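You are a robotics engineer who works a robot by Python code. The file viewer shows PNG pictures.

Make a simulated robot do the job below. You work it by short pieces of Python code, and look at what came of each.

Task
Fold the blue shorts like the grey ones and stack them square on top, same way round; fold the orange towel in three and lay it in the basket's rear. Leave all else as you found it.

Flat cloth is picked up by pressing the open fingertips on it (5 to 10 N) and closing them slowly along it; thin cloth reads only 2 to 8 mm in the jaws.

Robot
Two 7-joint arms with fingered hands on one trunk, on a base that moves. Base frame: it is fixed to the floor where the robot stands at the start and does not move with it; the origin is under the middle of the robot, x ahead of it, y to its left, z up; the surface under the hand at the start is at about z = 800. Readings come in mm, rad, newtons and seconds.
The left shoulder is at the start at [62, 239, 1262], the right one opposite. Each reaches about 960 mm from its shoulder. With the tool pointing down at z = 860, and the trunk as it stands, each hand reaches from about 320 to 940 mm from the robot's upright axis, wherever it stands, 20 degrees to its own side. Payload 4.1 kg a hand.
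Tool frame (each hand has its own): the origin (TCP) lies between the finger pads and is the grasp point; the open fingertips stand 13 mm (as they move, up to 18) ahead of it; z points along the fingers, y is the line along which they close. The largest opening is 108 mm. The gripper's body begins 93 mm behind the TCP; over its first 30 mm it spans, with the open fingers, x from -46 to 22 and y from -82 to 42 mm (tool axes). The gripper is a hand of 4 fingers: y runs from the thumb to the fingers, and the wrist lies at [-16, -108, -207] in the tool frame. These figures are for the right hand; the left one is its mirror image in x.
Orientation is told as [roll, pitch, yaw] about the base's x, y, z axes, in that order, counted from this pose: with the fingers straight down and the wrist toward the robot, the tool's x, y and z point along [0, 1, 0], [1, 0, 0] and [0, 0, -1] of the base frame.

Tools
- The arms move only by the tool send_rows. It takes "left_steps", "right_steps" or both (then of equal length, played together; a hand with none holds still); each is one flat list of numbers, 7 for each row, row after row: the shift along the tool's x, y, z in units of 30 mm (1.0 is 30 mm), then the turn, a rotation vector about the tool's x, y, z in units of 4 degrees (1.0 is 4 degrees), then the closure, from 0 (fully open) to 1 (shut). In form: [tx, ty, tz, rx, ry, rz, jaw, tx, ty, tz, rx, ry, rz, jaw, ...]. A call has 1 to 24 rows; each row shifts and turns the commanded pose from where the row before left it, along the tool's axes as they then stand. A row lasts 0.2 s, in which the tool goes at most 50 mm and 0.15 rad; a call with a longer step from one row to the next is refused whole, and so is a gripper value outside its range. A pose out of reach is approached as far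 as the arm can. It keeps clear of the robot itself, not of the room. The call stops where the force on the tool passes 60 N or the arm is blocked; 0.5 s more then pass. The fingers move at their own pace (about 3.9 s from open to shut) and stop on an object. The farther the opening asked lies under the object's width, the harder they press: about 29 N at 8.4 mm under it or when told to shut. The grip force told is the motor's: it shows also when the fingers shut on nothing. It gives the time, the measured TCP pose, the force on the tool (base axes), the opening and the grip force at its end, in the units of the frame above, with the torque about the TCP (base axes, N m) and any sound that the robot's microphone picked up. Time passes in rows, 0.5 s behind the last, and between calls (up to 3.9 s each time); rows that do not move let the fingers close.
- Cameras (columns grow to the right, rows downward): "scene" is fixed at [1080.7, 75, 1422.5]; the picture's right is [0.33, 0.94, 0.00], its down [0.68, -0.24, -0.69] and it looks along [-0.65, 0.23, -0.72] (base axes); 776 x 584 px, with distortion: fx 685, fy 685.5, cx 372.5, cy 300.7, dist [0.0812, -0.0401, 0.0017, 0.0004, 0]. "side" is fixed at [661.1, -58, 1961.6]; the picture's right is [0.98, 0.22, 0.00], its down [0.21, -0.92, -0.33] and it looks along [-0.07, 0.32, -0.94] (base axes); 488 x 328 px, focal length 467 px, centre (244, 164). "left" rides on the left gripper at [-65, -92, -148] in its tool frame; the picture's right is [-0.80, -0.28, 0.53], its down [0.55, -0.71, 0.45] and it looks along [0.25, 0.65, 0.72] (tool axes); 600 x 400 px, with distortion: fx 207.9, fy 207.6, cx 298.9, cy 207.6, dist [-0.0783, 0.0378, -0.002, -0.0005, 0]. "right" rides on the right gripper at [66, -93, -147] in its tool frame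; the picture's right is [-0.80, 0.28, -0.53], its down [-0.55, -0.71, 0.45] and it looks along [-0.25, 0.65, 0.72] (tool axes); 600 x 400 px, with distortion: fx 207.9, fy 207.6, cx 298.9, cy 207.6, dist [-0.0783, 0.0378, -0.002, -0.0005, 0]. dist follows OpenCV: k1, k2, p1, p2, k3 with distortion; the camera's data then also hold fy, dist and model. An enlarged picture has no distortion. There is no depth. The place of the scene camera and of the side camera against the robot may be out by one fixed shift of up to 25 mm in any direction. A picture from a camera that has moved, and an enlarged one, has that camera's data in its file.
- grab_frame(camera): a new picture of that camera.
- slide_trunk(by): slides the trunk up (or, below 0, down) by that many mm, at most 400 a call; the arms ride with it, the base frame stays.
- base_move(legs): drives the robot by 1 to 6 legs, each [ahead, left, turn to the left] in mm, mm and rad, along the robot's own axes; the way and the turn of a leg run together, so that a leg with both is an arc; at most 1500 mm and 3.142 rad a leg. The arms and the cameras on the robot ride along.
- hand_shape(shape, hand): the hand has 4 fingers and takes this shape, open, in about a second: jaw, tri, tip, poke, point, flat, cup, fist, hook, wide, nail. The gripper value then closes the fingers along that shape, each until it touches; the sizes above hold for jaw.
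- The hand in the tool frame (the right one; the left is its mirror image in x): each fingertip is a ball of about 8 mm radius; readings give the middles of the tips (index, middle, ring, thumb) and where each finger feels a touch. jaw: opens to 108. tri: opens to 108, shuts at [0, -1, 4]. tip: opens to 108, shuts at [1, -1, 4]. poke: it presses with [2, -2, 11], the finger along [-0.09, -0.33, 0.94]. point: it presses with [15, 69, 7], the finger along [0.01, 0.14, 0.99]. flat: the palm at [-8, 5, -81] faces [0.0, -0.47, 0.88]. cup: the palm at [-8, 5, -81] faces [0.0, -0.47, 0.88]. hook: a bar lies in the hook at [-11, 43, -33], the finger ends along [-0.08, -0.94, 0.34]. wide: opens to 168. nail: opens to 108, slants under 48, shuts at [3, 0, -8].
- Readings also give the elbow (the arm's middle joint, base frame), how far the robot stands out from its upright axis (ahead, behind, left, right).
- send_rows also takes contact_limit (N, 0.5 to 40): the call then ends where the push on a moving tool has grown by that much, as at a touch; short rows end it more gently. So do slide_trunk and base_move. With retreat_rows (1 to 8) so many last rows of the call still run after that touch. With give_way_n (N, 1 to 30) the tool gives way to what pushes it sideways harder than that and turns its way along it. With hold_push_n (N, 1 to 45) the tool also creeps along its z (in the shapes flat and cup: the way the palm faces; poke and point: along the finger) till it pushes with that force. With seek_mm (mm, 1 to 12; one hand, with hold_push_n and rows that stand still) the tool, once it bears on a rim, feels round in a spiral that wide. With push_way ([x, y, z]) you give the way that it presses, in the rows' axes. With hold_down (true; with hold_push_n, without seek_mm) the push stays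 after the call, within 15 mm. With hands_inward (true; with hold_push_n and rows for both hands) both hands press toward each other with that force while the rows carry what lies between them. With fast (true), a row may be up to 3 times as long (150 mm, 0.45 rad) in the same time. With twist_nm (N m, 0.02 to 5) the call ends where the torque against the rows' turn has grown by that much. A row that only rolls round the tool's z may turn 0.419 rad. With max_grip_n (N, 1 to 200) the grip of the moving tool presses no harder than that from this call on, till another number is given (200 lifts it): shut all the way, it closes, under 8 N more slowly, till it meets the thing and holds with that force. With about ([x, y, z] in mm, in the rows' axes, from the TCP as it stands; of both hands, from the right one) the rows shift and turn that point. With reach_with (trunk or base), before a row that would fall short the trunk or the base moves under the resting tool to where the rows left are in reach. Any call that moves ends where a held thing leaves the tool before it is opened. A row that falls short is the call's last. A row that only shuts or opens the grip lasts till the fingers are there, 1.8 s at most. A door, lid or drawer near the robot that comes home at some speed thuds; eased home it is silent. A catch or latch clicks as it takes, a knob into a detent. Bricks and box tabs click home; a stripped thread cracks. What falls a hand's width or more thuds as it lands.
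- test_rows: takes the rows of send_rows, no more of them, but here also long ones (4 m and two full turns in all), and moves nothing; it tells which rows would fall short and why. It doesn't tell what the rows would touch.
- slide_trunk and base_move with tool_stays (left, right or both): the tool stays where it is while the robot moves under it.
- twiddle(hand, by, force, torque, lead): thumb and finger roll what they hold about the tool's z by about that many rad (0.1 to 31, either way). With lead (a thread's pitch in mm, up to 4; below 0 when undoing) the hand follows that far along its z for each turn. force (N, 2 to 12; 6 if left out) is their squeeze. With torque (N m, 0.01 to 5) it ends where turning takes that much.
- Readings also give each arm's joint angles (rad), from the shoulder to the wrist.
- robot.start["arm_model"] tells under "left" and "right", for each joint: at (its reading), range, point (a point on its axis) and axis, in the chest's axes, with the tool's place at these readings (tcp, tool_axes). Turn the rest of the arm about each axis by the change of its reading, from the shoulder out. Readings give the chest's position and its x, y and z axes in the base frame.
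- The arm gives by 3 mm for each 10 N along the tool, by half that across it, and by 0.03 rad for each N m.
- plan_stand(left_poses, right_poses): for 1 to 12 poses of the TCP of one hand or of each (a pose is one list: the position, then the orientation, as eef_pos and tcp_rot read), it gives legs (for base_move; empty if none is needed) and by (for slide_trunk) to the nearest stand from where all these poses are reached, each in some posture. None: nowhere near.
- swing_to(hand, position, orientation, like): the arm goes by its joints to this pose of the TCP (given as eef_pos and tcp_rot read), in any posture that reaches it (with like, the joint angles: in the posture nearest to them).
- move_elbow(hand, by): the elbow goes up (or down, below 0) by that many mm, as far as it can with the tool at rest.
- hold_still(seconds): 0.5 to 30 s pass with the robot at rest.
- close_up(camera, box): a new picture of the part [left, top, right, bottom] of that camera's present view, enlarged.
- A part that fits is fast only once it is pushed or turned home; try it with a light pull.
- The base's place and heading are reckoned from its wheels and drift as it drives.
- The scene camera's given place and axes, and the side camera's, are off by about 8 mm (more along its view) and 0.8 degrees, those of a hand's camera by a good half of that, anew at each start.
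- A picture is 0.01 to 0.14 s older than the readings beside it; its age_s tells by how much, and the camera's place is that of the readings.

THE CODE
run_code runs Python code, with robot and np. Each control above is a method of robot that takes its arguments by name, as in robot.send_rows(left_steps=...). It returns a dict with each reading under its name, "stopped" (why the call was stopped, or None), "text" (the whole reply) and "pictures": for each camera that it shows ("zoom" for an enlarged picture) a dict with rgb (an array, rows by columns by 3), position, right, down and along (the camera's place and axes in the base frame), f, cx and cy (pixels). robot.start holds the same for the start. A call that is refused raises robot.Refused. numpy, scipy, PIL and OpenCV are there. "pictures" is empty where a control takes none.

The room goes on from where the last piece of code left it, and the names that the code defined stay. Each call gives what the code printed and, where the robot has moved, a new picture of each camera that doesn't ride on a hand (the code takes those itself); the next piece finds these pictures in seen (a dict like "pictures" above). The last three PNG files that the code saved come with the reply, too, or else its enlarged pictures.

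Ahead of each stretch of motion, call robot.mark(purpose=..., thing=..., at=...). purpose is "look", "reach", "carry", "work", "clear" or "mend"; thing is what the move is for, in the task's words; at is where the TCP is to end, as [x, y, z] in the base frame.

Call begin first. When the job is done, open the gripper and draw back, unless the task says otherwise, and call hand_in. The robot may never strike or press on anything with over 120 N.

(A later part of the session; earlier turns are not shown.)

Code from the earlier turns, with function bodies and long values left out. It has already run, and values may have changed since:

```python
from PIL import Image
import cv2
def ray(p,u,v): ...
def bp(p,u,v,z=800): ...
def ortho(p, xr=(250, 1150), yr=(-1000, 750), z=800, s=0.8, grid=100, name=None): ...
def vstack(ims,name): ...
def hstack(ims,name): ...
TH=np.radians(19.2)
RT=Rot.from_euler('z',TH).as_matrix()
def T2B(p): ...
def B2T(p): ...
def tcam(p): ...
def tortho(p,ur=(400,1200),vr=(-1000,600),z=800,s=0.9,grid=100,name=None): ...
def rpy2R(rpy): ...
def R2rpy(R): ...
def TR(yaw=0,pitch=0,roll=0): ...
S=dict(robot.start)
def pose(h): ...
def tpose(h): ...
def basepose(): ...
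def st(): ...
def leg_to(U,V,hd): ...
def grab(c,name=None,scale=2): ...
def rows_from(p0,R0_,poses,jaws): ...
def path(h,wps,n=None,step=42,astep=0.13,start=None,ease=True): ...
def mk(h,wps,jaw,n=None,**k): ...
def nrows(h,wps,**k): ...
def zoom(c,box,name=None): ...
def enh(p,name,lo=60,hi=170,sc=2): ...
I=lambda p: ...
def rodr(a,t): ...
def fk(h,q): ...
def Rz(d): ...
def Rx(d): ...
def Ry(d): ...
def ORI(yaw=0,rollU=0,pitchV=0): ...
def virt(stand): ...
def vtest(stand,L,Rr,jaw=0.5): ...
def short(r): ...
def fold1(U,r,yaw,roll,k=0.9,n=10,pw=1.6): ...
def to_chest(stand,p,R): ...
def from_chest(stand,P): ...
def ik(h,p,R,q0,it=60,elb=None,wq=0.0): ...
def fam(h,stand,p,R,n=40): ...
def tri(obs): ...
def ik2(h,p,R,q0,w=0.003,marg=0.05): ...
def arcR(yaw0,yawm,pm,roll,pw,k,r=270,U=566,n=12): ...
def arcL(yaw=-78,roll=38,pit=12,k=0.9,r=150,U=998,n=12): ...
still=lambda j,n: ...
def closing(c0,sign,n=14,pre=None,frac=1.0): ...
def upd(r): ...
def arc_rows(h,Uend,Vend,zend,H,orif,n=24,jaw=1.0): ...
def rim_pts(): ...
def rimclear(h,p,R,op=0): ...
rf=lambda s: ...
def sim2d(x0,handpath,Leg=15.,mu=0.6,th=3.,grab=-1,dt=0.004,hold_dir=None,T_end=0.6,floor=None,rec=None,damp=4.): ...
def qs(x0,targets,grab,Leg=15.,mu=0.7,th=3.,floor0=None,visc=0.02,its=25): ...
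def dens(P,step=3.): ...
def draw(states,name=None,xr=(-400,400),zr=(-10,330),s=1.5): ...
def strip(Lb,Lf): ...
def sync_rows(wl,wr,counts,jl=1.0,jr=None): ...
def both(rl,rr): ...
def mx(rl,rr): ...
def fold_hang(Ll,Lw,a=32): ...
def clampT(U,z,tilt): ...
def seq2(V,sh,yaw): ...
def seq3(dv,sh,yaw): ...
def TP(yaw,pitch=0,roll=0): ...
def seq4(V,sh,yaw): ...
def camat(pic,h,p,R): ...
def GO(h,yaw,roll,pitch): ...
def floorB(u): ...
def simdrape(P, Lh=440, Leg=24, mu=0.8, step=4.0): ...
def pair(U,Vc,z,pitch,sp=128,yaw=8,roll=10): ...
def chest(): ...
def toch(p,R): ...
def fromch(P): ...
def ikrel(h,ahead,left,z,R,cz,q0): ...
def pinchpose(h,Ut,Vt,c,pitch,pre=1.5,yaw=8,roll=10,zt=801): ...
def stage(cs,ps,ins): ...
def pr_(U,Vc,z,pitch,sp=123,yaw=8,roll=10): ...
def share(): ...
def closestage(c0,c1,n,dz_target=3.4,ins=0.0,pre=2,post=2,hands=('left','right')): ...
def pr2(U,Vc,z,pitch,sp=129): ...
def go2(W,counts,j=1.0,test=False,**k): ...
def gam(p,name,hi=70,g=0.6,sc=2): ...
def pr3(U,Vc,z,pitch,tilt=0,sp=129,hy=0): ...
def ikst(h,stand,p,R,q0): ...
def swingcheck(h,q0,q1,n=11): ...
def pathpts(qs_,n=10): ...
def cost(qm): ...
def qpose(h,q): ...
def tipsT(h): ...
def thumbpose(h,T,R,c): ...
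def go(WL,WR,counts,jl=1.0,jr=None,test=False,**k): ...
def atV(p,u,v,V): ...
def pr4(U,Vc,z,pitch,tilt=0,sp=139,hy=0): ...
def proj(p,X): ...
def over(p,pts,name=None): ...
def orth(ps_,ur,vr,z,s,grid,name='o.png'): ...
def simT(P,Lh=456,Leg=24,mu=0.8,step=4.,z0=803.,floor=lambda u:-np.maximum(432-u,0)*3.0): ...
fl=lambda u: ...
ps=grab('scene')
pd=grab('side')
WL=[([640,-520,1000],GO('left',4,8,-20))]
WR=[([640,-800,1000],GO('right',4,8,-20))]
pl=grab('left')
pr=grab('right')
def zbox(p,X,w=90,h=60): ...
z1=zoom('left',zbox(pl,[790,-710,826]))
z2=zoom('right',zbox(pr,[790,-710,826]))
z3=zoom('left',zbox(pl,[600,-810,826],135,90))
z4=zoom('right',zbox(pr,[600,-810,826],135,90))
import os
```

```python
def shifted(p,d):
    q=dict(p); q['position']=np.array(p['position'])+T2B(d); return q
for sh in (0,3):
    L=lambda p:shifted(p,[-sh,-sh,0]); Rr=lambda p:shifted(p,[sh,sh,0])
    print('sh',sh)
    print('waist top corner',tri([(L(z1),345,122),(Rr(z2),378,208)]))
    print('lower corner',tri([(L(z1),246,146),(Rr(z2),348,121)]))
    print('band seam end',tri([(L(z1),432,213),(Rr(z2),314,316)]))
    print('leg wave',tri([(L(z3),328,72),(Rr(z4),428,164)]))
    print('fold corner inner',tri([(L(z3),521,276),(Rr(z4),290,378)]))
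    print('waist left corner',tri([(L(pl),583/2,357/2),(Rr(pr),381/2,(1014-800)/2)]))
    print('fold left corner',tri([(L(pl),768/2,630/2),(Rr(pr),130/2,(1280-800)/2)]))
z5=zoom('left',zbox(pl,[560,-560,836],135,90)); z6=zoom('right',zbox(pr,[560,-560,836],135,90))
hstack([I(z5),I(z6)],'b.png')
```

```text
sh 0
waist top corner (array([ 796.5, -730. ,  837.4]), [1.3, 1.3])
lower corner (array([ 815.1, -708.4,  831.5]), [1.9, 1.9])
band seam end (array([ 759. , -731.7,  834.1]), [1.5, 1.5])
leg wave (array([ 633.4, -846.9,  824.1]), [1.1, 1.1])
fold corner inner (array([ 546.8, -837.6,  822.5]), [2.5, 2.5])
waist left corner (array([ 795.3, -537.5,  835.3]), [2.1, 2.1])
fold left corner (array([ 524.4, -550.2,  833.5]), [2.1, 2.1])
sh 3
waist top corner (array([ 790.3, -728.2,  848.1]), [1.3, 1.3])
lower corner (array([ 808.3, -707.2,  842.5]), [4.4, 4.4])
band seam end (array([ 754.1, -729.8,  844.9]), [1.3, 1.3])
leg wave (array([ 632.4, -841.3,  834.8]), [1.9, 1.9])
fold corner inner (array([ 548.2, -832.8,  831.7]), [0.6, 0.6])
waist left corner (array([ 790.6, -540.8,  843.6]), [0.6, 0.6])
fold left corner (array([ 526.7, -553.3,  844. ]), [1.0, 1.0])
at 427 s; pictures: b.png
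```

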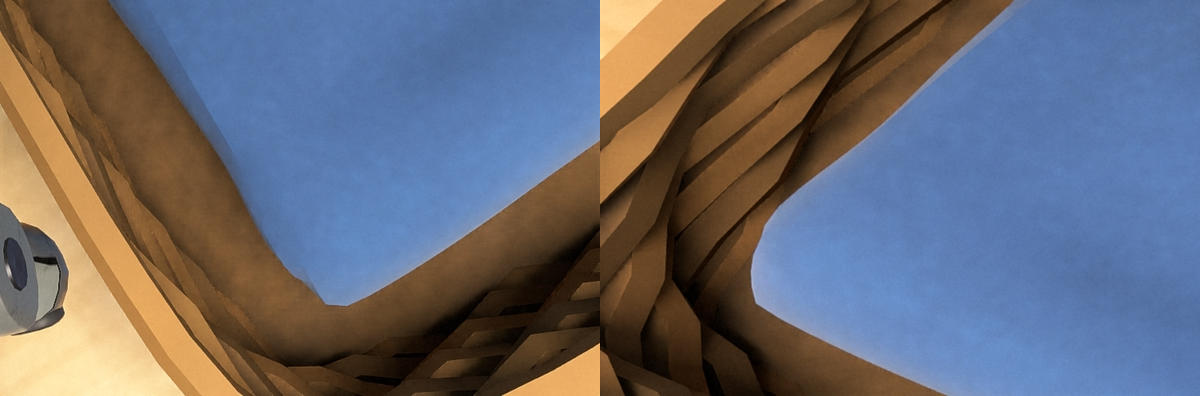

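```python
def pT(U,z,pitch,hw=105,Vc=0,yaw=3,roll=0):
    return ([U,Vc+hw,z],GO('left',yaw,roll,pitch)),([U,Vc-hw,z],GO('right',yaw,roll,pitch))
print(S['trunk travel left (down, up)'])
seq=[pT(805,870,0),pT(805,815,0),pT(750,890,15),pT(670,930,30),pT(575,830,45),pT(520,860,45),pT(400,800,55),pT(425,790,55),pT(440,812,55),pT(480,880,20),pT(545,930,-10),pT(650,835,-33),pT(690,880,-20),pT(690,830,0),pT(540,830,0)]
for stand in [(-60,0,0,1300),(-60,0,0,1230),(-100,0,0,1230),(-20,0,0,1300)]:
    print(stand)
    for h,i in (('left',0),):
        q=np.array(S[h+'_joint angles'])
        for w in seq:
            q,e,el=ikst(h,stand,w[i][0],w[i][1],q); print('  ',w[i][0],q,e,el)
    print(short(vtest(stand,[w[0] for w in seq],[w[1] for w in seq])))
```

```text
[-806.0, 134.0]
(-60, 0, 0, 1300)
   [805, 105, 870] [ 1.14  0.28 -1.24  0.69  0.79 -0.76  0.84] 0.0 [ 384.  245. 1157.]
   [805, 105, 815] [ 1.24  0.12 -1.98  0.37  1.53 -0.44  0.81] 4.6 [ 381.  181. 1159.]
   [750, 105, 890] [ 1.09  0.58 -1.53  1.29  0.23 -0.81  1.61] 0.0 [ 366.  361. 1169.]
   [670, 105, 930] [ 0.93  0.71 -1.48  1.66 -0.24 -1.09  1.81] 0.0 [ 323.  419. 1142.]
   [575, 105, 830] [ 0.71  0.62 -1.65  1.52 -0.81 -1.29  2.15] 0.0 [ 267.  410. 1060.]
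   [520, 105, 860] [ 0.67  0.68 -1.66  1.74 -0.83 -1.41  2.05] 0.0 [ 250.  432. 1062.]
   [400, 105, 800] [ 0.47  0.58 -1.8   1.58 -1.17 -1.66  2.18] 0.0 [ 185.  413. 1002.]
   [425, 105, 790] [ 0.49  0.57 -1.79  1.51 -1.14 -1.61  2.22] 0.0 [ 194.  406. 1004.]
   [440, 105, 812] [ 0.52  0.6  -1.77  1.57 -1.12 -1.6   2.18] 0.0 [ 205.  414. 1014.]
   [480, 105, 880] [ 0.78  0.79 -1.64  2.09 -0.28 -1.43  1.84] 0.0 [ 275.  456. 1111.]
   [545, 105, 930] [ 1.05  0.81 -1.38  2.    0.69 -1.3   1.48] 0.0 [ 336.  440. 1198.]
   [650, 105, 835] [ 1.11  0.39 -1.24  0.98  1.22 -1.24  0.76] 0.0 [ 380.  289. 1159.]
   [690, 105, 880] [ 1.12  0.48 -1.23  1.17  1.03 -1.16  0.9 ] 0.0 [ 380.  321. 1172.]
   [690, 105, 830] [ 0.9   0.51 -1.23  1.32  0.44 -0.97  1.2 ] 0.0 [ 333.  354. 1104.]
   [540, 105, 830] [ 0.68  0.66 -1.25  1.85  0.2  -1.25  1.39] 0.0 [ 265.  424. 1069.]
left hand would fall short: row 2 (row 2: the arm is stretched; short by 15.0 mm and 0.0 rad; another posture of the arm reaches the last pose; ) | right hand would fall short: row 2 (row 2: the arm is stretched; short by 16.0 mm and 0.0 rad; another posture of the arm reaches the last pose; )
(-60, 0, 0, 1230)
   [805, 105, 870] [ 1.17  0.39 -1.15  0.92  0.77 -0.93  0.87] 0.0 [ 391.  281. 1112.]
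   [805, 105, 815] [ 1.13  0.31 -1.19  0.75  0.76 -0.81  0.84] 0.0 [ 385.  254. 1090.]
   [750, 105, 890] [ 0.93  0.54 -1.06  1.42  0.24 -1.03  1.18] 0.0 [ 342.  361. 1053.]
   [670, 105, 930] [ 0.73  0.62 -1.03  1.79 -0.18 -1.16  1.34] 0.0 [ 287.  408. 1010.]
   [575, 105, 830] [ 0.47  0.62 -1.22  1.71 -0.87 -1.12  1.76] 0.0 [202. 423. 948.]
   [520, 105, 860] [ 0.41  0.66 -1.23  1.92 -0.88 -1.23  1.66] 0.0 [177. 440. 946.]
   [400, 105, 800] [ 0.23  0.65 -1.42  1.81 -1.35 -1.39  1.91] 0.0 [107. 443. 919.]
   [425, 105, 790] [ 0.26  0.64 -1.4   1.74 -1.32 -1.36  1.95] 0.0 [120. 437. 919.]
   [440, 105, 812] [ 0.29  0.65 -1.38  1.79 -1.28 -1.34  1.9 ] 0.0 [130. 441. 925.]
   [480, 105, 880] [ 0.58  0.73 -1.26  2.24 -0.24 -1.52  1.45] 0.0 [228. 453. 990.]
   [545, 105, 930] [ 0.85  0.68 -0.91  2.06  0.68 -1.66  1.21] 0.0 [ 315.  417. 1055.]
   [650, 105, 835] [ 1.04  0.39 -0.91  1.12  1.01 -1.52  0.74] 0.0 [ 372.  299. 1075.]
   [690, 105, 880] [ 1.05  0.45 -0.9   1.25  0.87 -1.44  0.81] 0.0 [ 373.  318. 1084.]
   [690, 105, 830] [ 0.83  0.48 -0.95  1.46  0.42 -1.2   1.  ] 0.0 [ 323.  351. 1018.]
   [540, 105, 830] [ 0.59  0.59 -0.98  1.98  0.24 -1.46  1.16] 0.0 [248. 408. 972.]
every row is in reach
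(-100, 0, 0, 1230)
   [805, 105, 870] [ 1.39  0.18 -1.68  0.37  1.49 -0.65  0.61] 1.9 [ 364.  182. 1155.]
   [805, 105, 815] [ 1.33  0.15 -1.86  0.37  1.56 -0.53  0.69] 19.4 [ 356.  181. 1129.]
   [750, 105, 890] [ 1.2   0.59 -1.5   1.26  0.41 -0.81  1.47] 0.0 [ 344.  351. 1141.]
   [670, 105, 930] [ 1.04  0.74 -1.43  1.67 -0.08 -1.08  1.71] 0.0 [ 304.  418. 1112.]
   [575, 105, 830] [ 0.79  0.68 -1.57  1.63 -0.69 -1.25  2.04] 0.0 [ 249.  423. 1025.]
   [520, 105, 860] [ 0.76  0.74 -1.58  1.85 -0.71 -1.39  1.94] 0.0 [ 234.  443. 1026.]
   [400, 105, 800] [ 0.56  0.66 -1.74  1.77 -1.1  -1.62  2.05] 0.0 [173. 434. 963.]
   [425, 105, 790] [ 0.58  0.65 -1.72  1.7  -1.07 -1.58  2.09] 0.0 [183. 428. 966.]
   [440, 105, 812] [ 0.61  0.67 -1.7   1.75 -1.04 -1.56  2.06] 0.0 [192. 433. 977.]
   [480, 105, 880] [ 0.89  0.83 -1.53  2.17 -0.11 -1.44  1.74] 0.0 [ 258.  461. 1079.]
   [545, 105, 930] [ 1.12  0.81 -1.24  1.95  0.85 -1.37  1.35] 0.0 [ 311.  432. 1155.]
   [650, 105, 835] [ 1.22  0.35 -1.16  0.82  1.26 -1.34  0.64] 0.0 [ 358.  260. 1127.]
   [690, 105, 880] [ 1.22  0.44 -1.15  1.02  1.1  -1.24  0.78] 0.0 [ 358.  295. 1139.]
   [690, 105, 830] [ 1.    0.51 -1.15  1.3   0.57 -1.04  1.08] 0.0 [ 317.  345. 1069.]
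   [540, 105, 830] [ 0.78  0.68 -1.15  1.88  0.36 -1.32  1.31] 0.0 [ 255.  421. 1031.]
left hand would fall short: row 1, 2 (row 1: the arm is stretched; short by 4.0 mm and 0.0 rad; another posture of the arm reaches the last pose; ) | right hand would fall short: row 1, 2 (row 1: the arm is stretched; short by 7.0 mm and 0.0 rad; another posture of the arm reaches the last pose; )
(-20, 0, 0, 1300)
   [805, 105, 870] [ 1.03  0.41 -1.18  1.03  0.61 -0.9   0.99] 0.0 [ 407.  303. 1136.]
   [805, 105, 815] [ 1.    0.32 -1.21  0.84  0.6  -0.76  0.98] 0.0 [ 400.  273. 1115.]
   [750, 105, 890] [ 0.8   0.52 -1.09  1.44  0.09 -0.99  1.26] 0.0 [ 350.  367. 1080.]
   [670, 105, 930] [ 0.59  0.6  -1.07  1.76 -0.36 -1.11  1.41] 0.0 [ 285.  409. 1040.]
   [575, 105, 830] [ 0.4   0.59 -1.29  1.58 -1.03 -1.12  1.93] 0.0 [214. 416. 998.]
   [520, 105, 860] [ 0.32  0.64 -1.31  1.79 -1.05 -1.22  1.82] 0.0 [185. 435. 997.]
   [400, 105, 800] [ 0.17  0.59 -1.48  1.6  -1.45 -1.43  2.08] 0.0 [121. 425. 972.]
   [425, 105, 790] [ 0.2   0.58 -1.46  1.54 -1.42 -1.4   2.12] 0.0 [135. 419. 971.]
   [440, 105, 812] [ 0.22  0.6  -1.44  1.61 -1.39 -1.38  2.07] 0.0 [144. 425. 977.]
   [480, 105, 880] [ 0.48  0.72 -1.38  2.15 -0.42 -1.44  1.57] 0.0 [ 233.  456. 1037.]
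   [545, 105, 930] [ 0.76  0.71 -1.07  2.1   0.55 -1.56  1.31] 0.0 [ 328.  434. 1104.]
   [650, 105, 835] [ 0.93  0.42 -1.01  1.22  0.97 -1.42  0.83] 0.0 [ 388.  319. 1110.]
   [690, 105, 880] [ 0.94  0.48 -0.99  1.36  0.81 -1.35  0.91] 0.0 [ 387.  340. 1119.]
   [690, 105, 830] [ 0.73  0.49 -1.04  1.47  0.31 -1.11  1.1 ] 0.0 [ 333.  362. 1058.]
   [540, 105, 830] [ 0.48  0.59 -1.08  1.94  0.09 -1.35  1.24] 0.0 [ 250.  415. 1018.]
every row is in reach
at 427 s; pictures: scene, side
```

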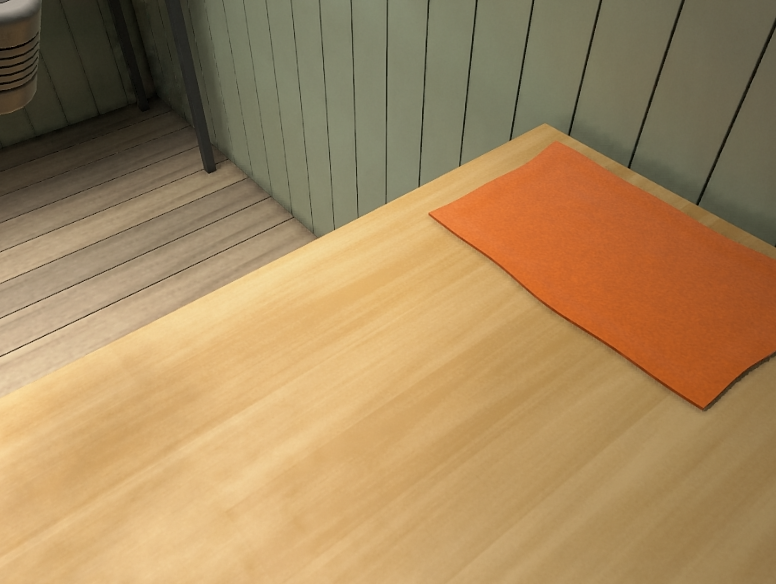

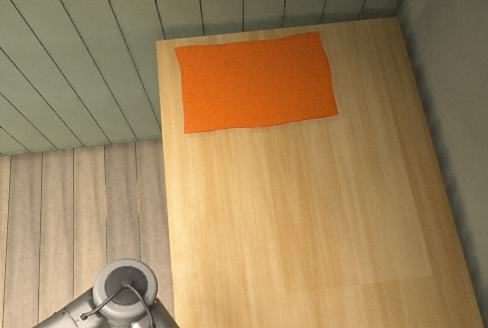

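```python
stand=(-20,-50,0,1300)
q=np.array(S['left_joint angles'])
WL=[([584,65,1000],GO('left',4,8,-20)),([630,170,950],GO('left',-3,4,-10)),([684,285,880],GO('left',-8,0,0)),([684,285,818],GO('left',-8,0,0)),([634,70,818],GO('left',-8,0,0)),([584,-142,818],GO('left',-8,0,0))]
for p,R in WL:
    q,e,el=ikst('left',stand,p,R,q); print(p,q,e,el)
print(short(vtest(stand,WL,None)))
print((RT.T@GO('left',-8,0,0)).round(2))
print(leg_to(-20,-50,0))
```

```text
[584, 65, 1000] [ 0.89  0.77 -0.9   1.99  0.98 -1.52  1.22] 0.0 [ 355.  393. 1156.]
[630, 170, 950] [ 0.77  0.89 -0.93  1.91  0.74 -1.35  1.16] 0.0 [ 312.  437. 1148.]
[684, 285, 880] [ 0.65  0.92 -0.94  1.64  0.5  -1.03  1.11] 0.0 [ 276.  454. 1127.]
[684, 285, 818] [ 0.6   0.84 -0.97  1.5   0.42 -0.92  1.12] 0.0 [ 272.  435. 1096.]
[634, 70, 818] [ 0.63  0.52 -1.07  1.63  0.17 -1.29  1.35] 0.0 [ 302.  331. 1038.]
[584, -142, 818] [ 0.73  0.09 -1.2   1.41  0.06 -1.48  1.5 ] 0.0 [ 323.  164. 1020.]
every row is in reach
[[-0.14  0.99  0.  ]
 [ 0.99  0.14  0.  ]
 [ 0.    0.   -1.  ]]
[-53.07664547448781, 585.5717795743248, -0.006896783617088786]
at 427 s; pictures: scene, side
```

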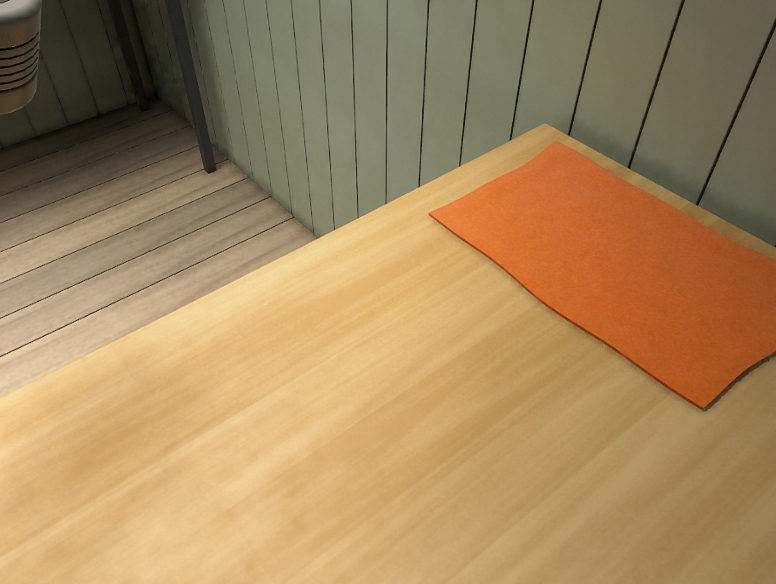

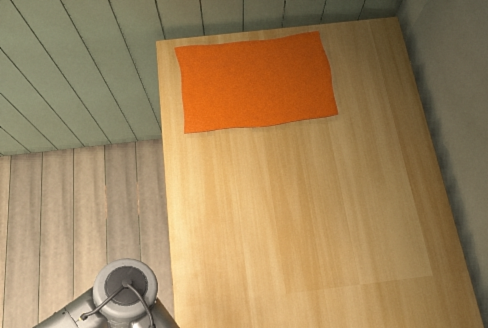

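```python
robot.mark(purpose='reach',thing='orange towel',at=T2B([584,65,1000]).tolist())
r=upd(robot.base_move(legs=[leg_to(-20,-50,0)])); st()
pl=grab('left'); pr=grab('right'); pd=grab('side')
vstack([I(pl).resize((1200,800),Image.LANCZOS),I(pr).resize((1200,800),Image.LANCZOS)],'a.png')
orth([pr,pl,pd],(400,1000),(0,620),803,0.9,50)
```

```text
t 430.5 stopped None base (array([ -4.3, -46.5]), np.float64(-1.84)) chest z 1299.4 out [690.0, 290.0, 520.0, 560.0]
left [ 598.6   49.9 1000.9] [-9.7 19.4 -6.3] F [-0.6  0.4 -3.1] open 81.5 grip 0.1 elbow [ 380.  383. 1156.] q [0.897, 0.766, -0.897, 1.998, 0.979, -1.529, 1.22]
right [ 591.8 -229.9 1000.1] [ 9.5 19.5  2.5] F [-0.9 -0.2  1.8] open 65.3 grip 0.0 elbow [ 333. -540. 1182.] q [0.887, 0.911, -0.918, 2.021, 1.045, -1.433, 1.178]
at 430 s; pictures: scene, side, a.png, o.png
```

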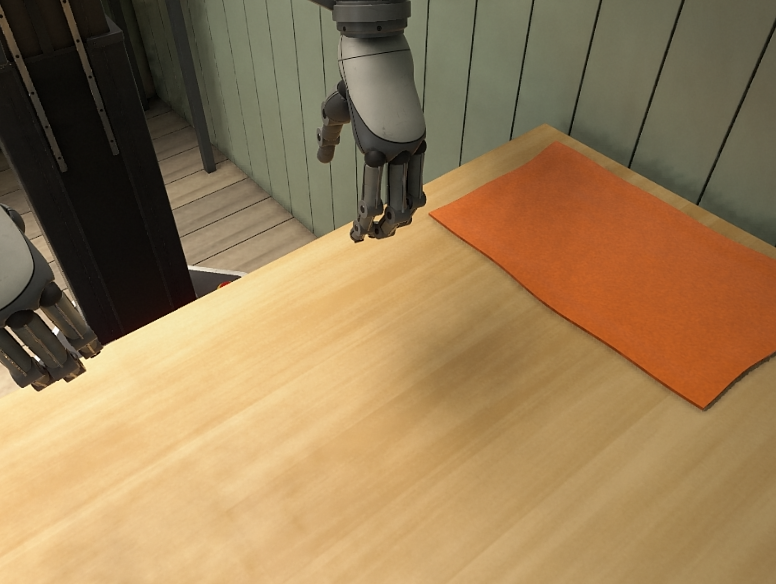

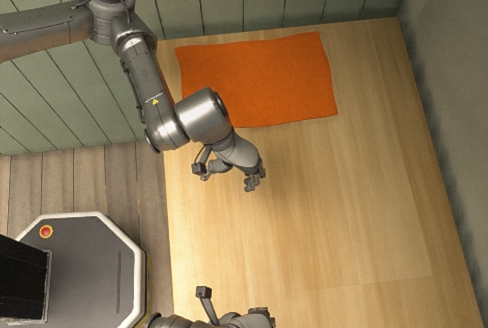

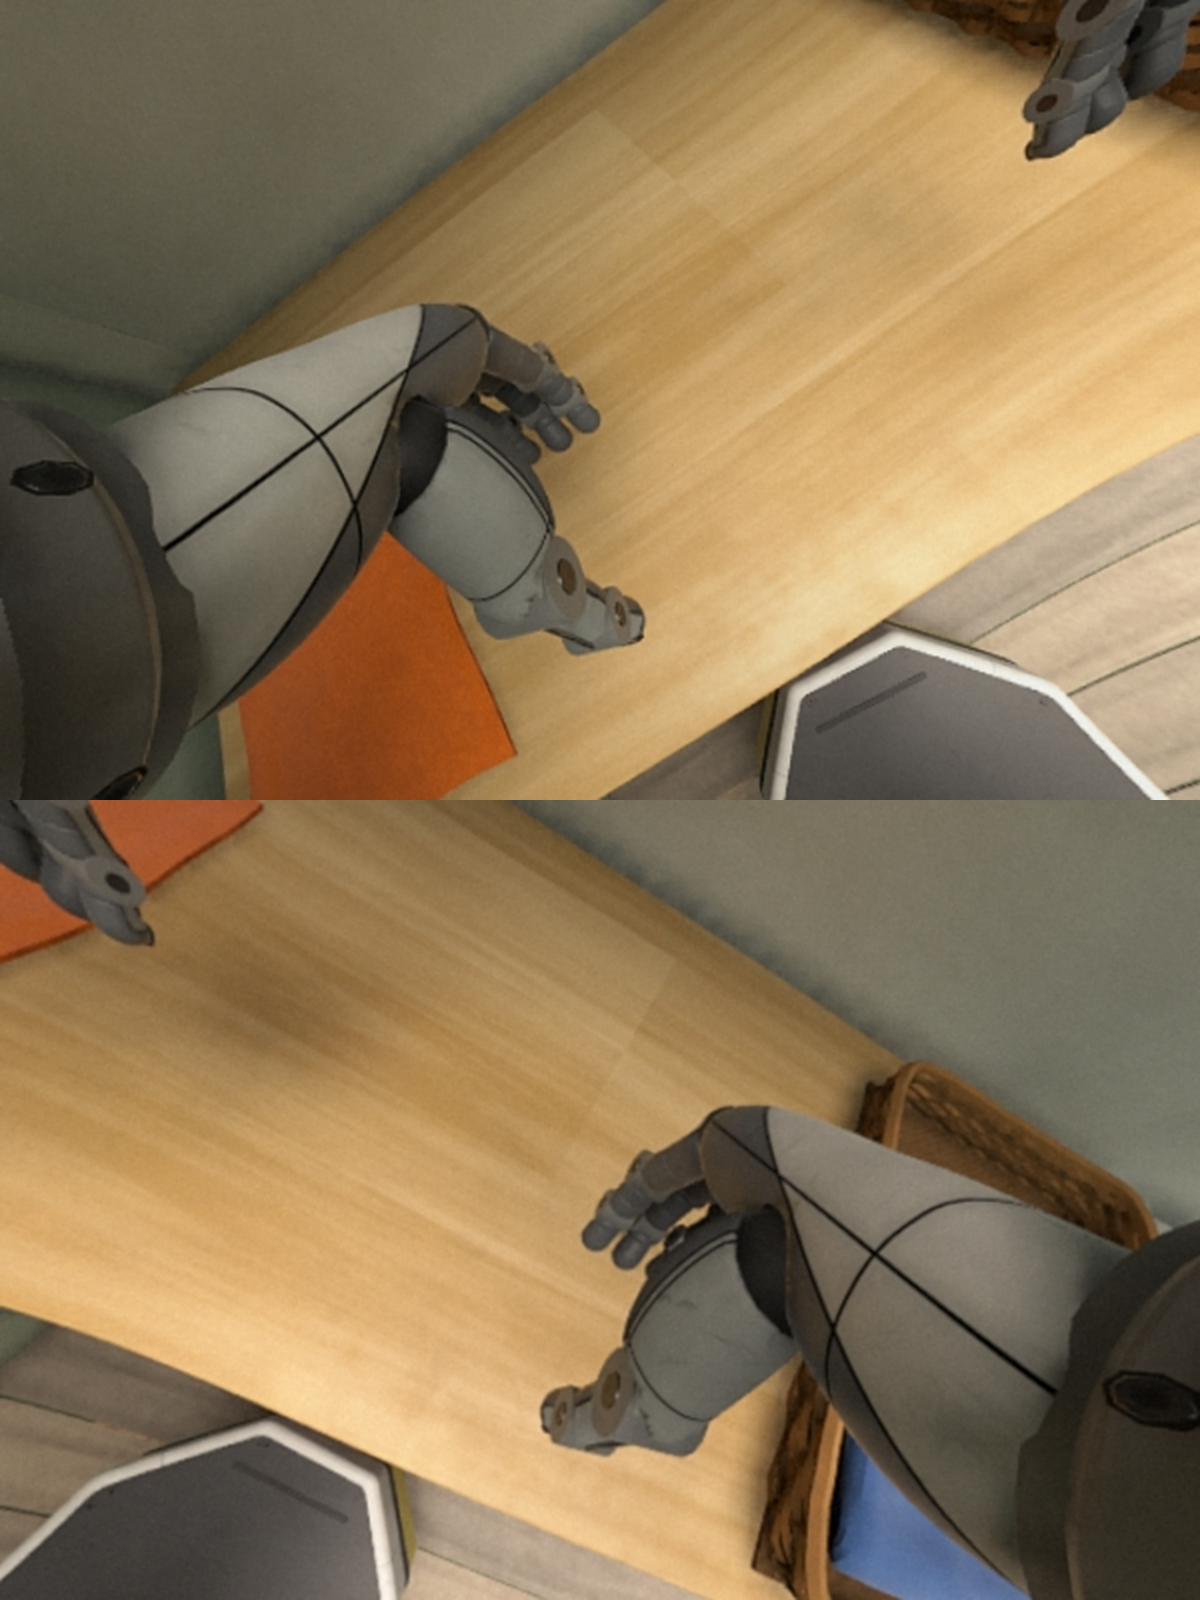

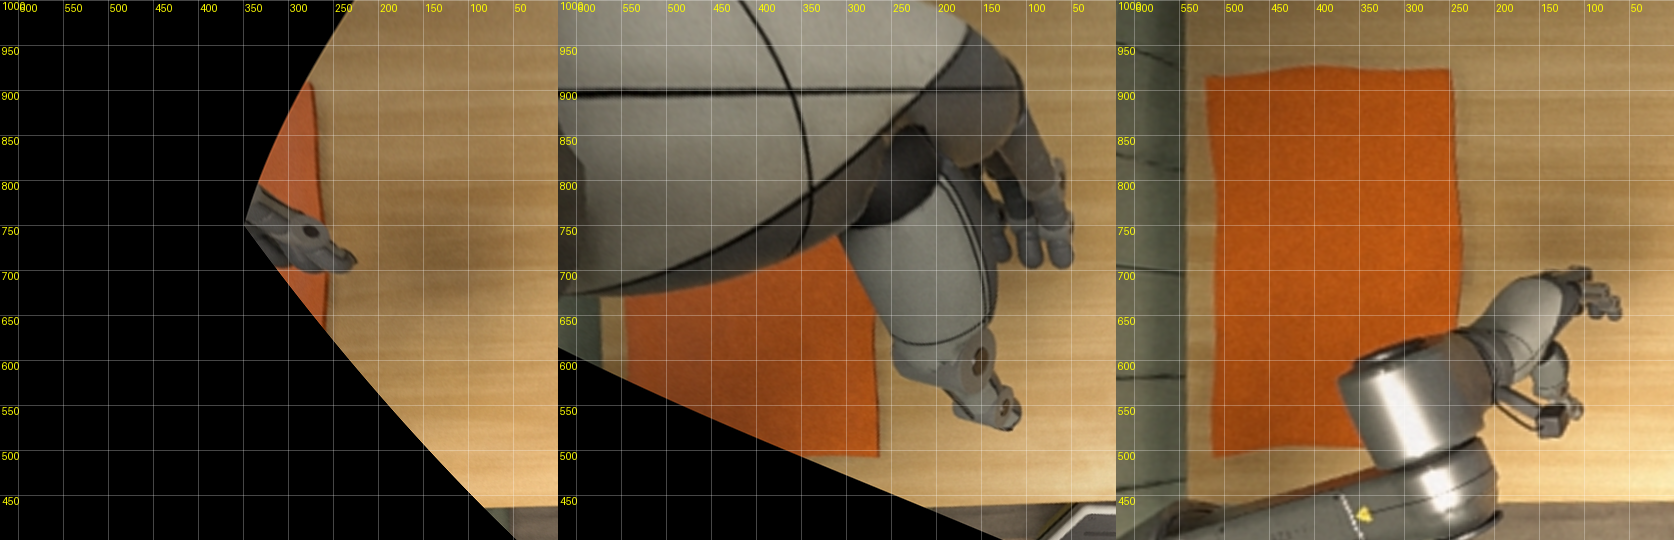

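```python
def edgefit(p,vr,ur=(400,480),z=801):
    s=2.0; im=np.array(tortho(p,ur,vr,z,s,0)).astype(float)
    y=(im[...,0]-im[...,2]); y=cv2.GaussianBlur(y,(0,0),1.5); g=y[:-2]-y[2:]
    ok=(im.sum(2)>0).all(0); k=g.argmax(0)+1
    U=ur[1]-(k+.5)/s; V=vr[1]-(np.arange(im.shape[1])+.5)/s
    m=ok&(g.max(0)>4)
    for _ in range(4):
        c=np.polyfit(V[m],U[m],1); m=m&(np.abs(np.polyval(c,V)-U)<3)
    return c.round(4),int(m.sum()),V[m].min(),V[m].max()
print(edgefit(pl,(-300,200)),edgefit(pr,(-400,100)))
print('side',edgefit(pd,(-150,200)),'scene',edgefit(seen['scene'],(-100,200)))
orth([pl,pr],(380,560),(-450,300),801,1.1,50)
```

```text
(array([-3.630000e-02,  4.426366e+02]), 730, np.float64(-234.25), np.float64(130.25)) (array([-2.540000e-02,  4.368434e+02]), 746, np.float64(-330.25), np.float64(48.25))
side (array([-2.100000e-03,  4.413298e+02]), 657, np.float64(-149.75), np.float64(197.75)) scene (array([-8.000000e-04,  4.378099e+02]), 305, np.float64(-92.25), np.float64(86.75))
at 430 s; pictures: o.png
```

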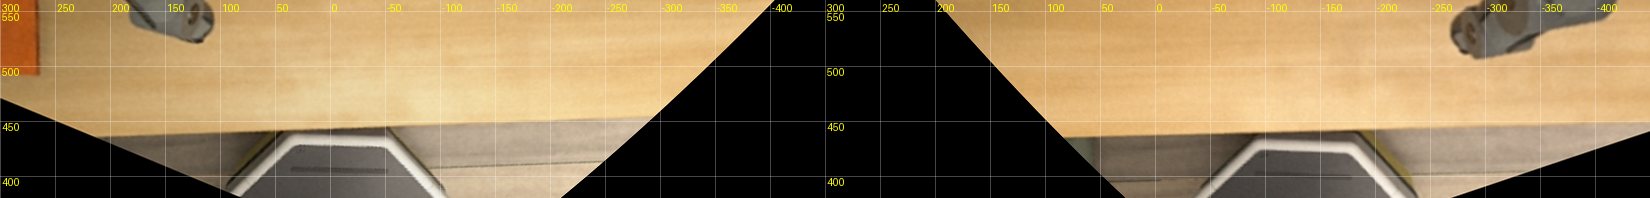

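```python
TH0=TH; TH=TH0+np.radians(1.8); RT=Rz(np.degrees(TH))
def fx(p):
    q=dict(p); M=Rz(np.degrees(TH-TH0))
    for k in ['position','right','down','along']: q[k]=M@np.array(p[k])
    return q
def gf(c): return fx(grab(c))
st()
print(edgefit(pl,(-300,200)),edgefit(pr,(-400,100)))
print(B2T(bp(pl,515/2,755/2,804)).round())
WL=[([655,180,935],GO('left',-3,3,-8)),([682,285,850],GO('left',-8,0,-1)),([682,285,826],GO('left',-8,0,-1))]
q=np.array(S['left_joint angles'])
b,hd=basepose()
for p,R in WL+[([582,-175,818],GO('left',-8,0,-1))]:
    P,Q=toch(p,R); q,e,pts=ik2('left',P,Q,q); print(p,q.round(2),round(e,1),fromch(pts[3]).round(),fromch(pts[5]).round())
go(WL,None,[5,4,3],jl=[0.25,0.1,0.05,0.05],test=True)
```

```text
t 430.5 stopped None base (array([ -5.8, -46.3]), np.float64(-3.64)) chest z 1299.4 out [690.0, 290.0, 520.0, 560.0]
left [ 599.9   31.1 1000.9] [-9.7 19.4 -8.1] F [-0.6  0.4 -3.1] open 81.5 grip 0.1 elbow [ 392.  371. 1156.] q [0.897, 0.766, -0.897, 1.998, 0.979, -1.529, 1.22]
right [ 584.3 -248.4 1000.1] [ 9.5 19.5  0.7] F [-0.9 -0.2  1.8] open 65.3 grip 0.0 elbow [ 316. -551. 1182.] q [0.887, 0.911, -0.918, 2.021, 1.045, -1.433, 1.178]
(array([-4.900000e-03,  4.423705e+02]), 732, np.float64(-256.25), np.float64(109.25)) (array([5.700000e-03, 4.366599e+02]), 813, np.float64(-377.75), np.float64(34.75))
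[500. 249. 804.]
[655, 180, 935] [ 0.71  0.94 -0.91  1.9   0.69 -1.3   1.16] 0.0 [ 330.  439. 1145.] [ 576.  201. 1154.]
[682, 285, 850] [ 0.55  0.96 -0.91  1.66  0.46 -1.    1.15] 0.0 [ 287.  456. 1117.] [ 576.  286. 1059.]
[682, 285, 826] [ 0.53  0.93 -0.93  1.61  0.43 -0.96  1.16] 0.0 [ 285.  448. 1105.] [ 576.  286. 1035.]
[582, -175, 818] [ 0.74  0.08 -1.2   1.4   0.08 -1.53  1.55] 0.0 [ 345.  138. 1020.] [ 476. -174. 1027.]
[(43, np.float64(3.2))] every row is in reach
at 430 s; pictures: scene, side
```

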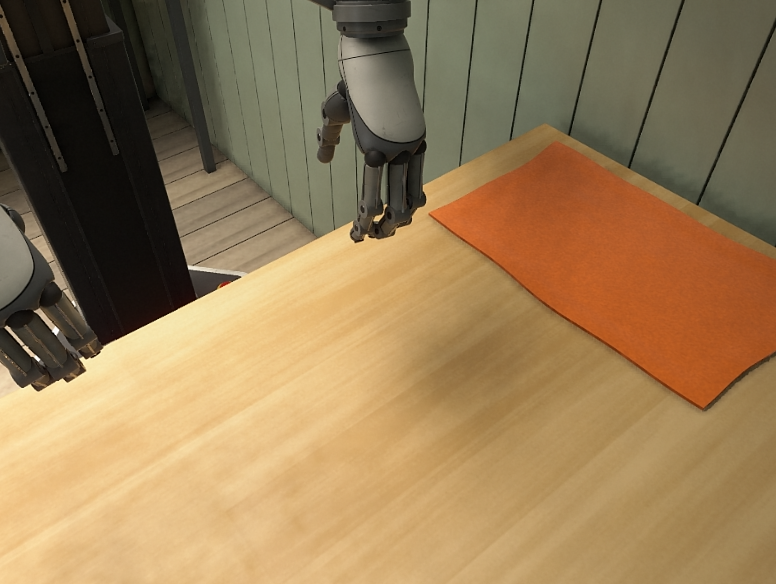

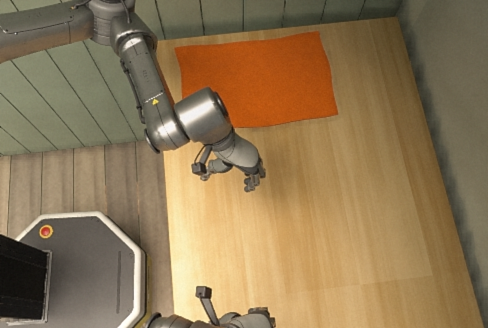

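```python
robot.mark(purpose='reach',thing='orange towel',at=T2B([684,285,824]).tolist())
WL=[([655,180,935],GO('left',-3,3,-7)),([683,280,855],GO('left',-8,0,1)),([684,285,824],GO('left',-8,0,1))]
WR=[([660,-285,970],GO('right',4,6,-12)),([735,-315,925],GO('right',4,3,-5)),([750,-320,915],GO('right',4,2,-3))]
r=go(WL,WR,[6,4,3],jl=[0.25,0.1,0.05,0.05],jr=0.4)
print(tipsT('left').round())
pl=grab('left','a.png')
```

```text
[(40, np.float64(2.8)), (28, np.float64(1.9))] every row is in reach
t 434.0 stopped None base (array([ -5.8, -46.5]), np.float64(-3.64)) chest z 1299.5 out [850.0, 290.0, 590.0, 510.0]
left [685.2 284.8 823.9] [-0.1 -1.   7.9] F [-1.   0.4 -0.8] open 102.4 grip 0.0 elbow [ 276.  449. 1097.] q [0.503, 0.913, -0.901, 1.614, 0.365, -0.951, 1.171]
right [ 750.  -319.9  914.8] [2.3 2.9 4. ] F [-0.8  0.5 -0.1] open 65.3 grip 0.0 elbow [ 341. -501. 1148.] q [0.894, 0.74, -0.995, 1.431, 0.768, -0.998, 0.789]
[[745. 284. 821.]
 [743. 302. 821.]
 [739. 321. 825.]
 [626. 283. 820.]]
at 434 s; pictures: scene, side, a.png
```

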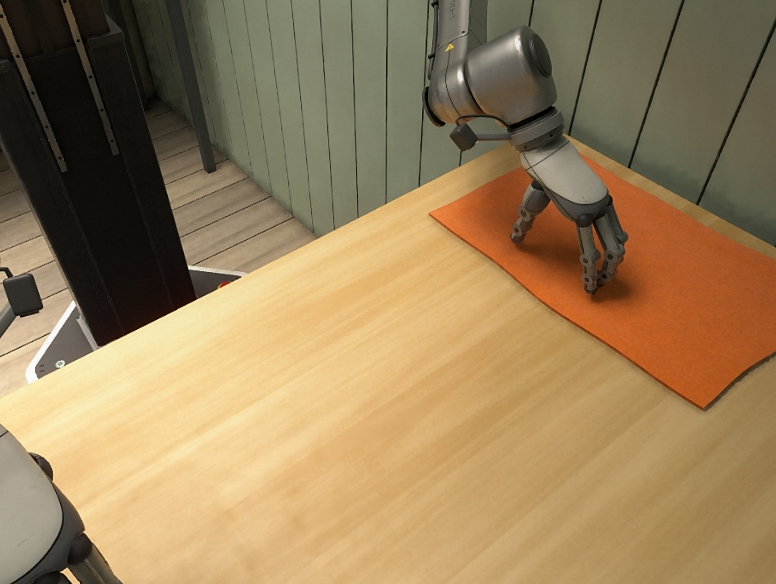

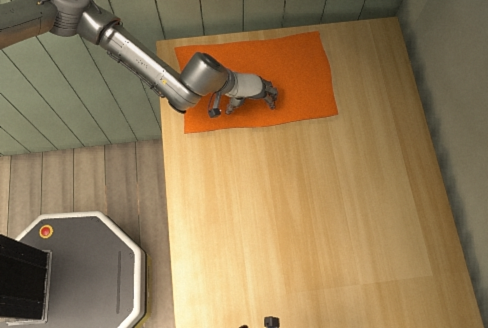

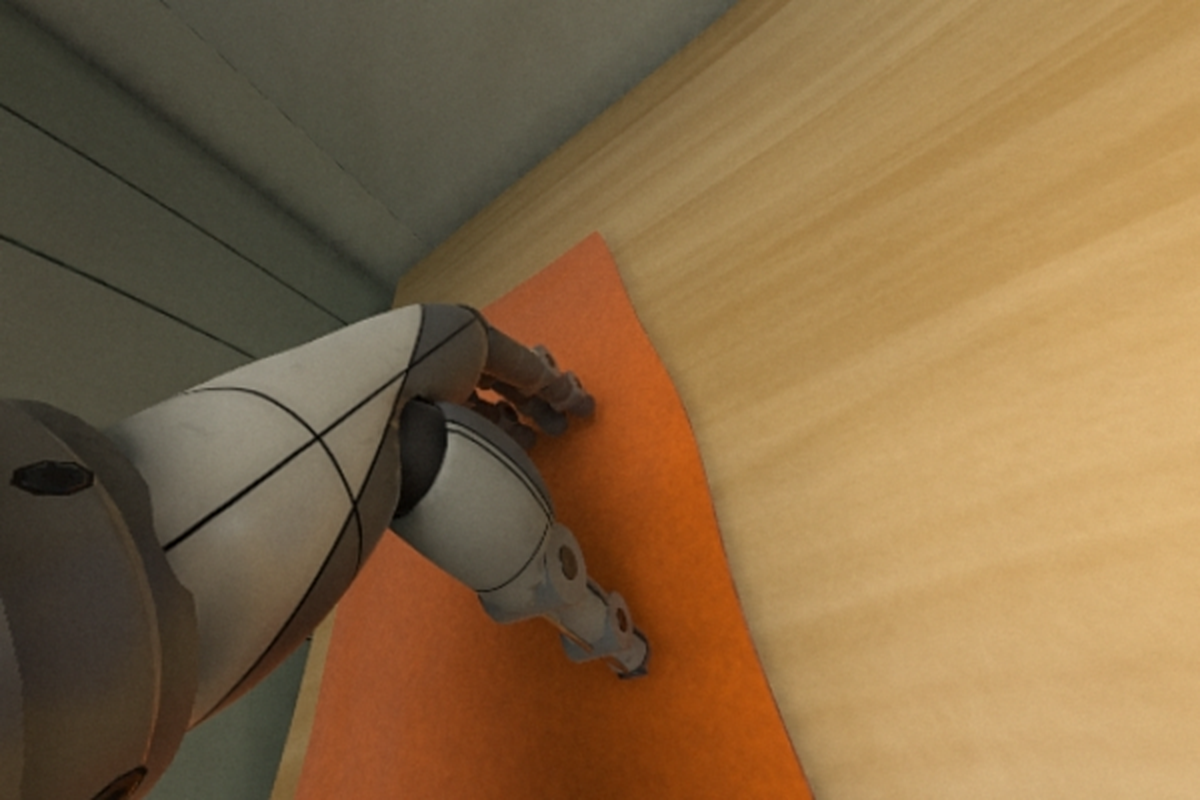

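```python
def sliderows(h,d,n,j,pre=0,ease=True):
    p,R=pose(h); s=np.linspace(0,1,n+1)
    w=np.minimum(1,np.minimum(np.arange(1,n+1),np.arange(n,0,-1))/2.0) if ease else np.ones(n); w=w/w.sum()
    t=R.T@T2B(d)/30; rows=still(j,pre)
    for x in w: rows+=[float(t[0]*x),float(t[1]*x),float(t[2]*x),0,0,0,j]
    return rows
robot.mark(purpose='carry',thing='orange towel',at=T2B([587,-135,817]).tolist())
r=upd(robot.send_rows(left_steps=sliderows('left',[-23,-100,0],6,0.05,pre=4),hold_push_n=6)); st(); share()
pl=grab('left','a.png'); ps=gf('scene'); pd=gf('side')
orth([ps,pd],(380,1000),(0,600),804,1.1,50)
```

```text
t 436.5 stopped None base (array([ -5.8, -46.5]), np.float64(-3.64)) chest z 1299.5 out [850.0, 290.0, 550.0, 510.0]
left [663.  185.3 813.7] [ 0.2 -0.9  7.8] F [-0.7  4.   6.5] open 104.5 grip 0.0 elbow [ 287.  402. 1055.] q [0.503, 0.747, -0.927, 1.677, 0.22, -1.136, 1.25]
right [ 749.6 -320.2  915. ] [2.3 2.9 4. ] F [-0.6  0.3  0.1] open 65.3 grip 0.0 elbow [ 343. -500. 1148.] q [0.895, 0.74, -0.997, 1.429, 0.768, -0.997, 0.789]
left F [-0.7  4.   6.5] T [-0.23  0.02 -0.05] cop U -2 tips [[722.4, 185.6, 809.6], [720.8, 203.9, 810.8], [717.2, 221.0, 814.6], [603.5, 184.1, 809.9]] touch [False, False, False, False]
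right F [-0.6  0.3  0.1] T [-0.2  -0.25  0.05] cop U 2610 tips [[788.3, -307.2, 908.9], [790.0, -327.4, 908.5], [791.3, -345.4, 912.2], [709.5, -326.8, 914.7]] touch [False, False, False, False]
at 437 s; pictures: scene, side, a.png, o.png
```

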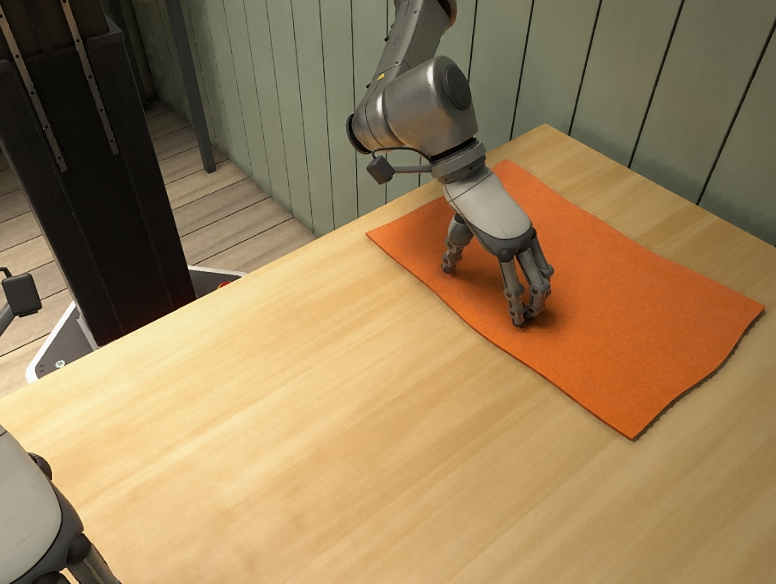

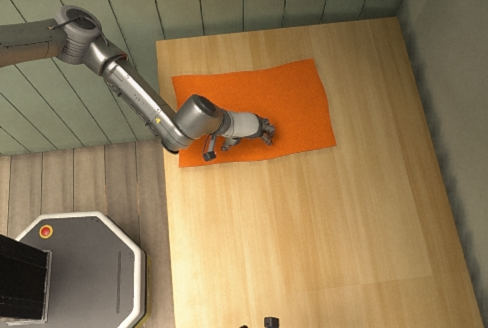

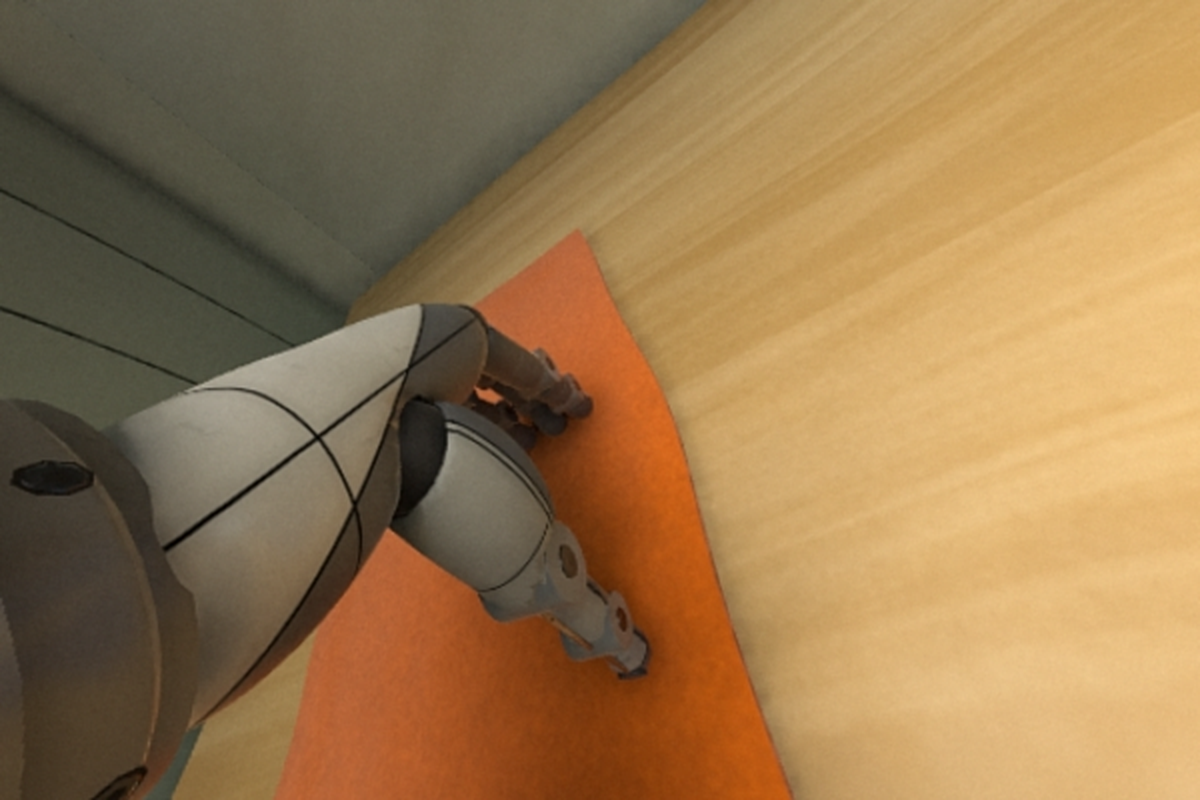

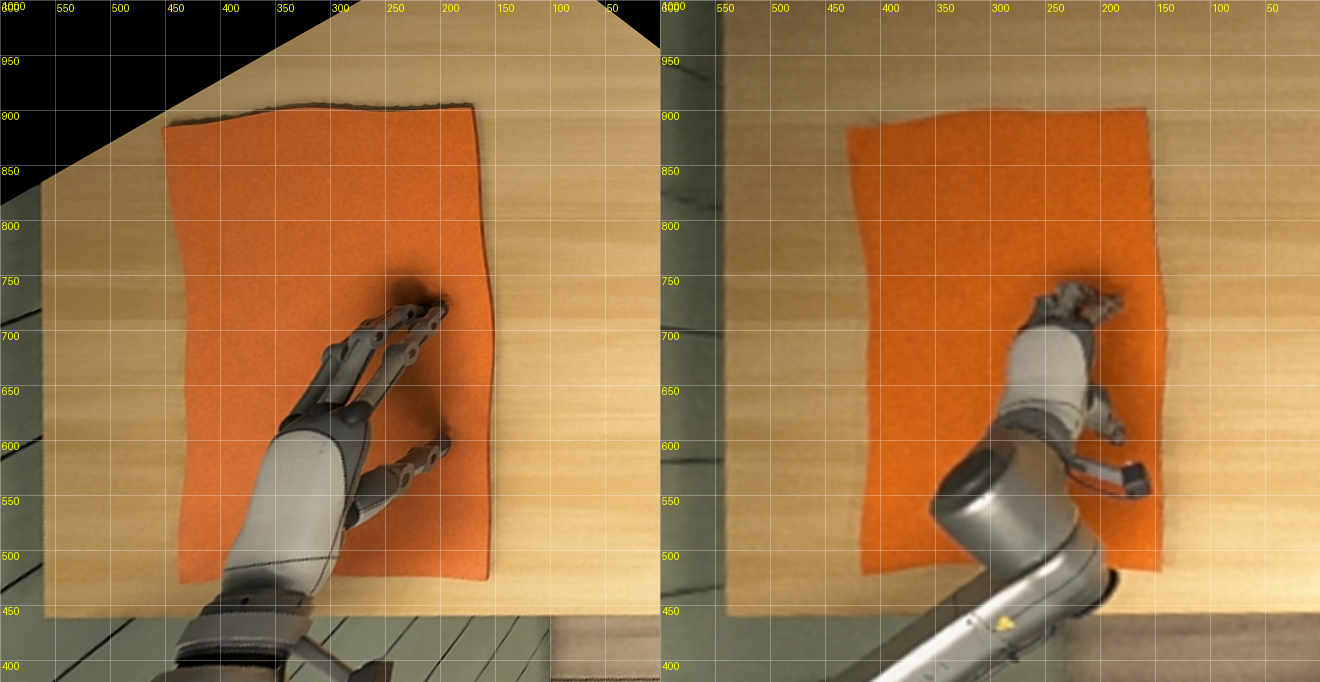

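```python
r=upd(robot.send_rows(left_steps=sliderows('left',[-76,-315,0],16,0.05),hold_push_n=6)); st(); share()
pl=grab('left'); pr=grab('right'); ps=gf('scene'); pd=gf('side')
orth([ps,pd],(350,900),(-250,200),804,1.5,50)
orth([pl,pr],(350,900),(-250,200),804,1.5,50,'a.png')
```

```text
t 440.2 stopped None base (array([ -5.8, -46.5]), np.float64(-3.64)) chest z 1299.5 out [850.0, 290.0, 310.0, 510.0]
left [ 588.2 -131.7  814.2] [ 0.2 -1.   7.9] F [-0.5  4.4  5.6] open 101.8 grip 0.5 elbow [312. 165. 992.] q [0.611, 0.112, -1.086, 1.473, -0.073, -1.517, 1.421]
right [ 749.6 -321.3  914.7] [2.3 2.9 4. ] F [-0.8  0.3 -0.1] open 65.3 grip 0.0 elbow [ 343. -500. 1148.] q [0.895, 0.74, -0.997, 1.429, 0.768, -0.998, 0.789]
left F [-0.5  4.4  5.6] T [-0.2  -0.02  0.  ] cop U 4 tips [[645.3, -132.0, 810.1], [642.2, -114.7, 811.4], [635.4, -96.6, 814.9], [531.6, -132.5, 810.5]] touch [False, False, False, False]
right F [-0.8  0.3 -0.1] T [-0.12 -0.3   0.02] cop U 3052 tips [[788.2, -308.3, 908.6], [790.0, -328.4, 908.2], [791.2, -346.4, 911.9], [709.5, -327.9, 914.4]] touch [False, False, False, False]
at 441 s; pictures: scene, side, o.png, a.png
```

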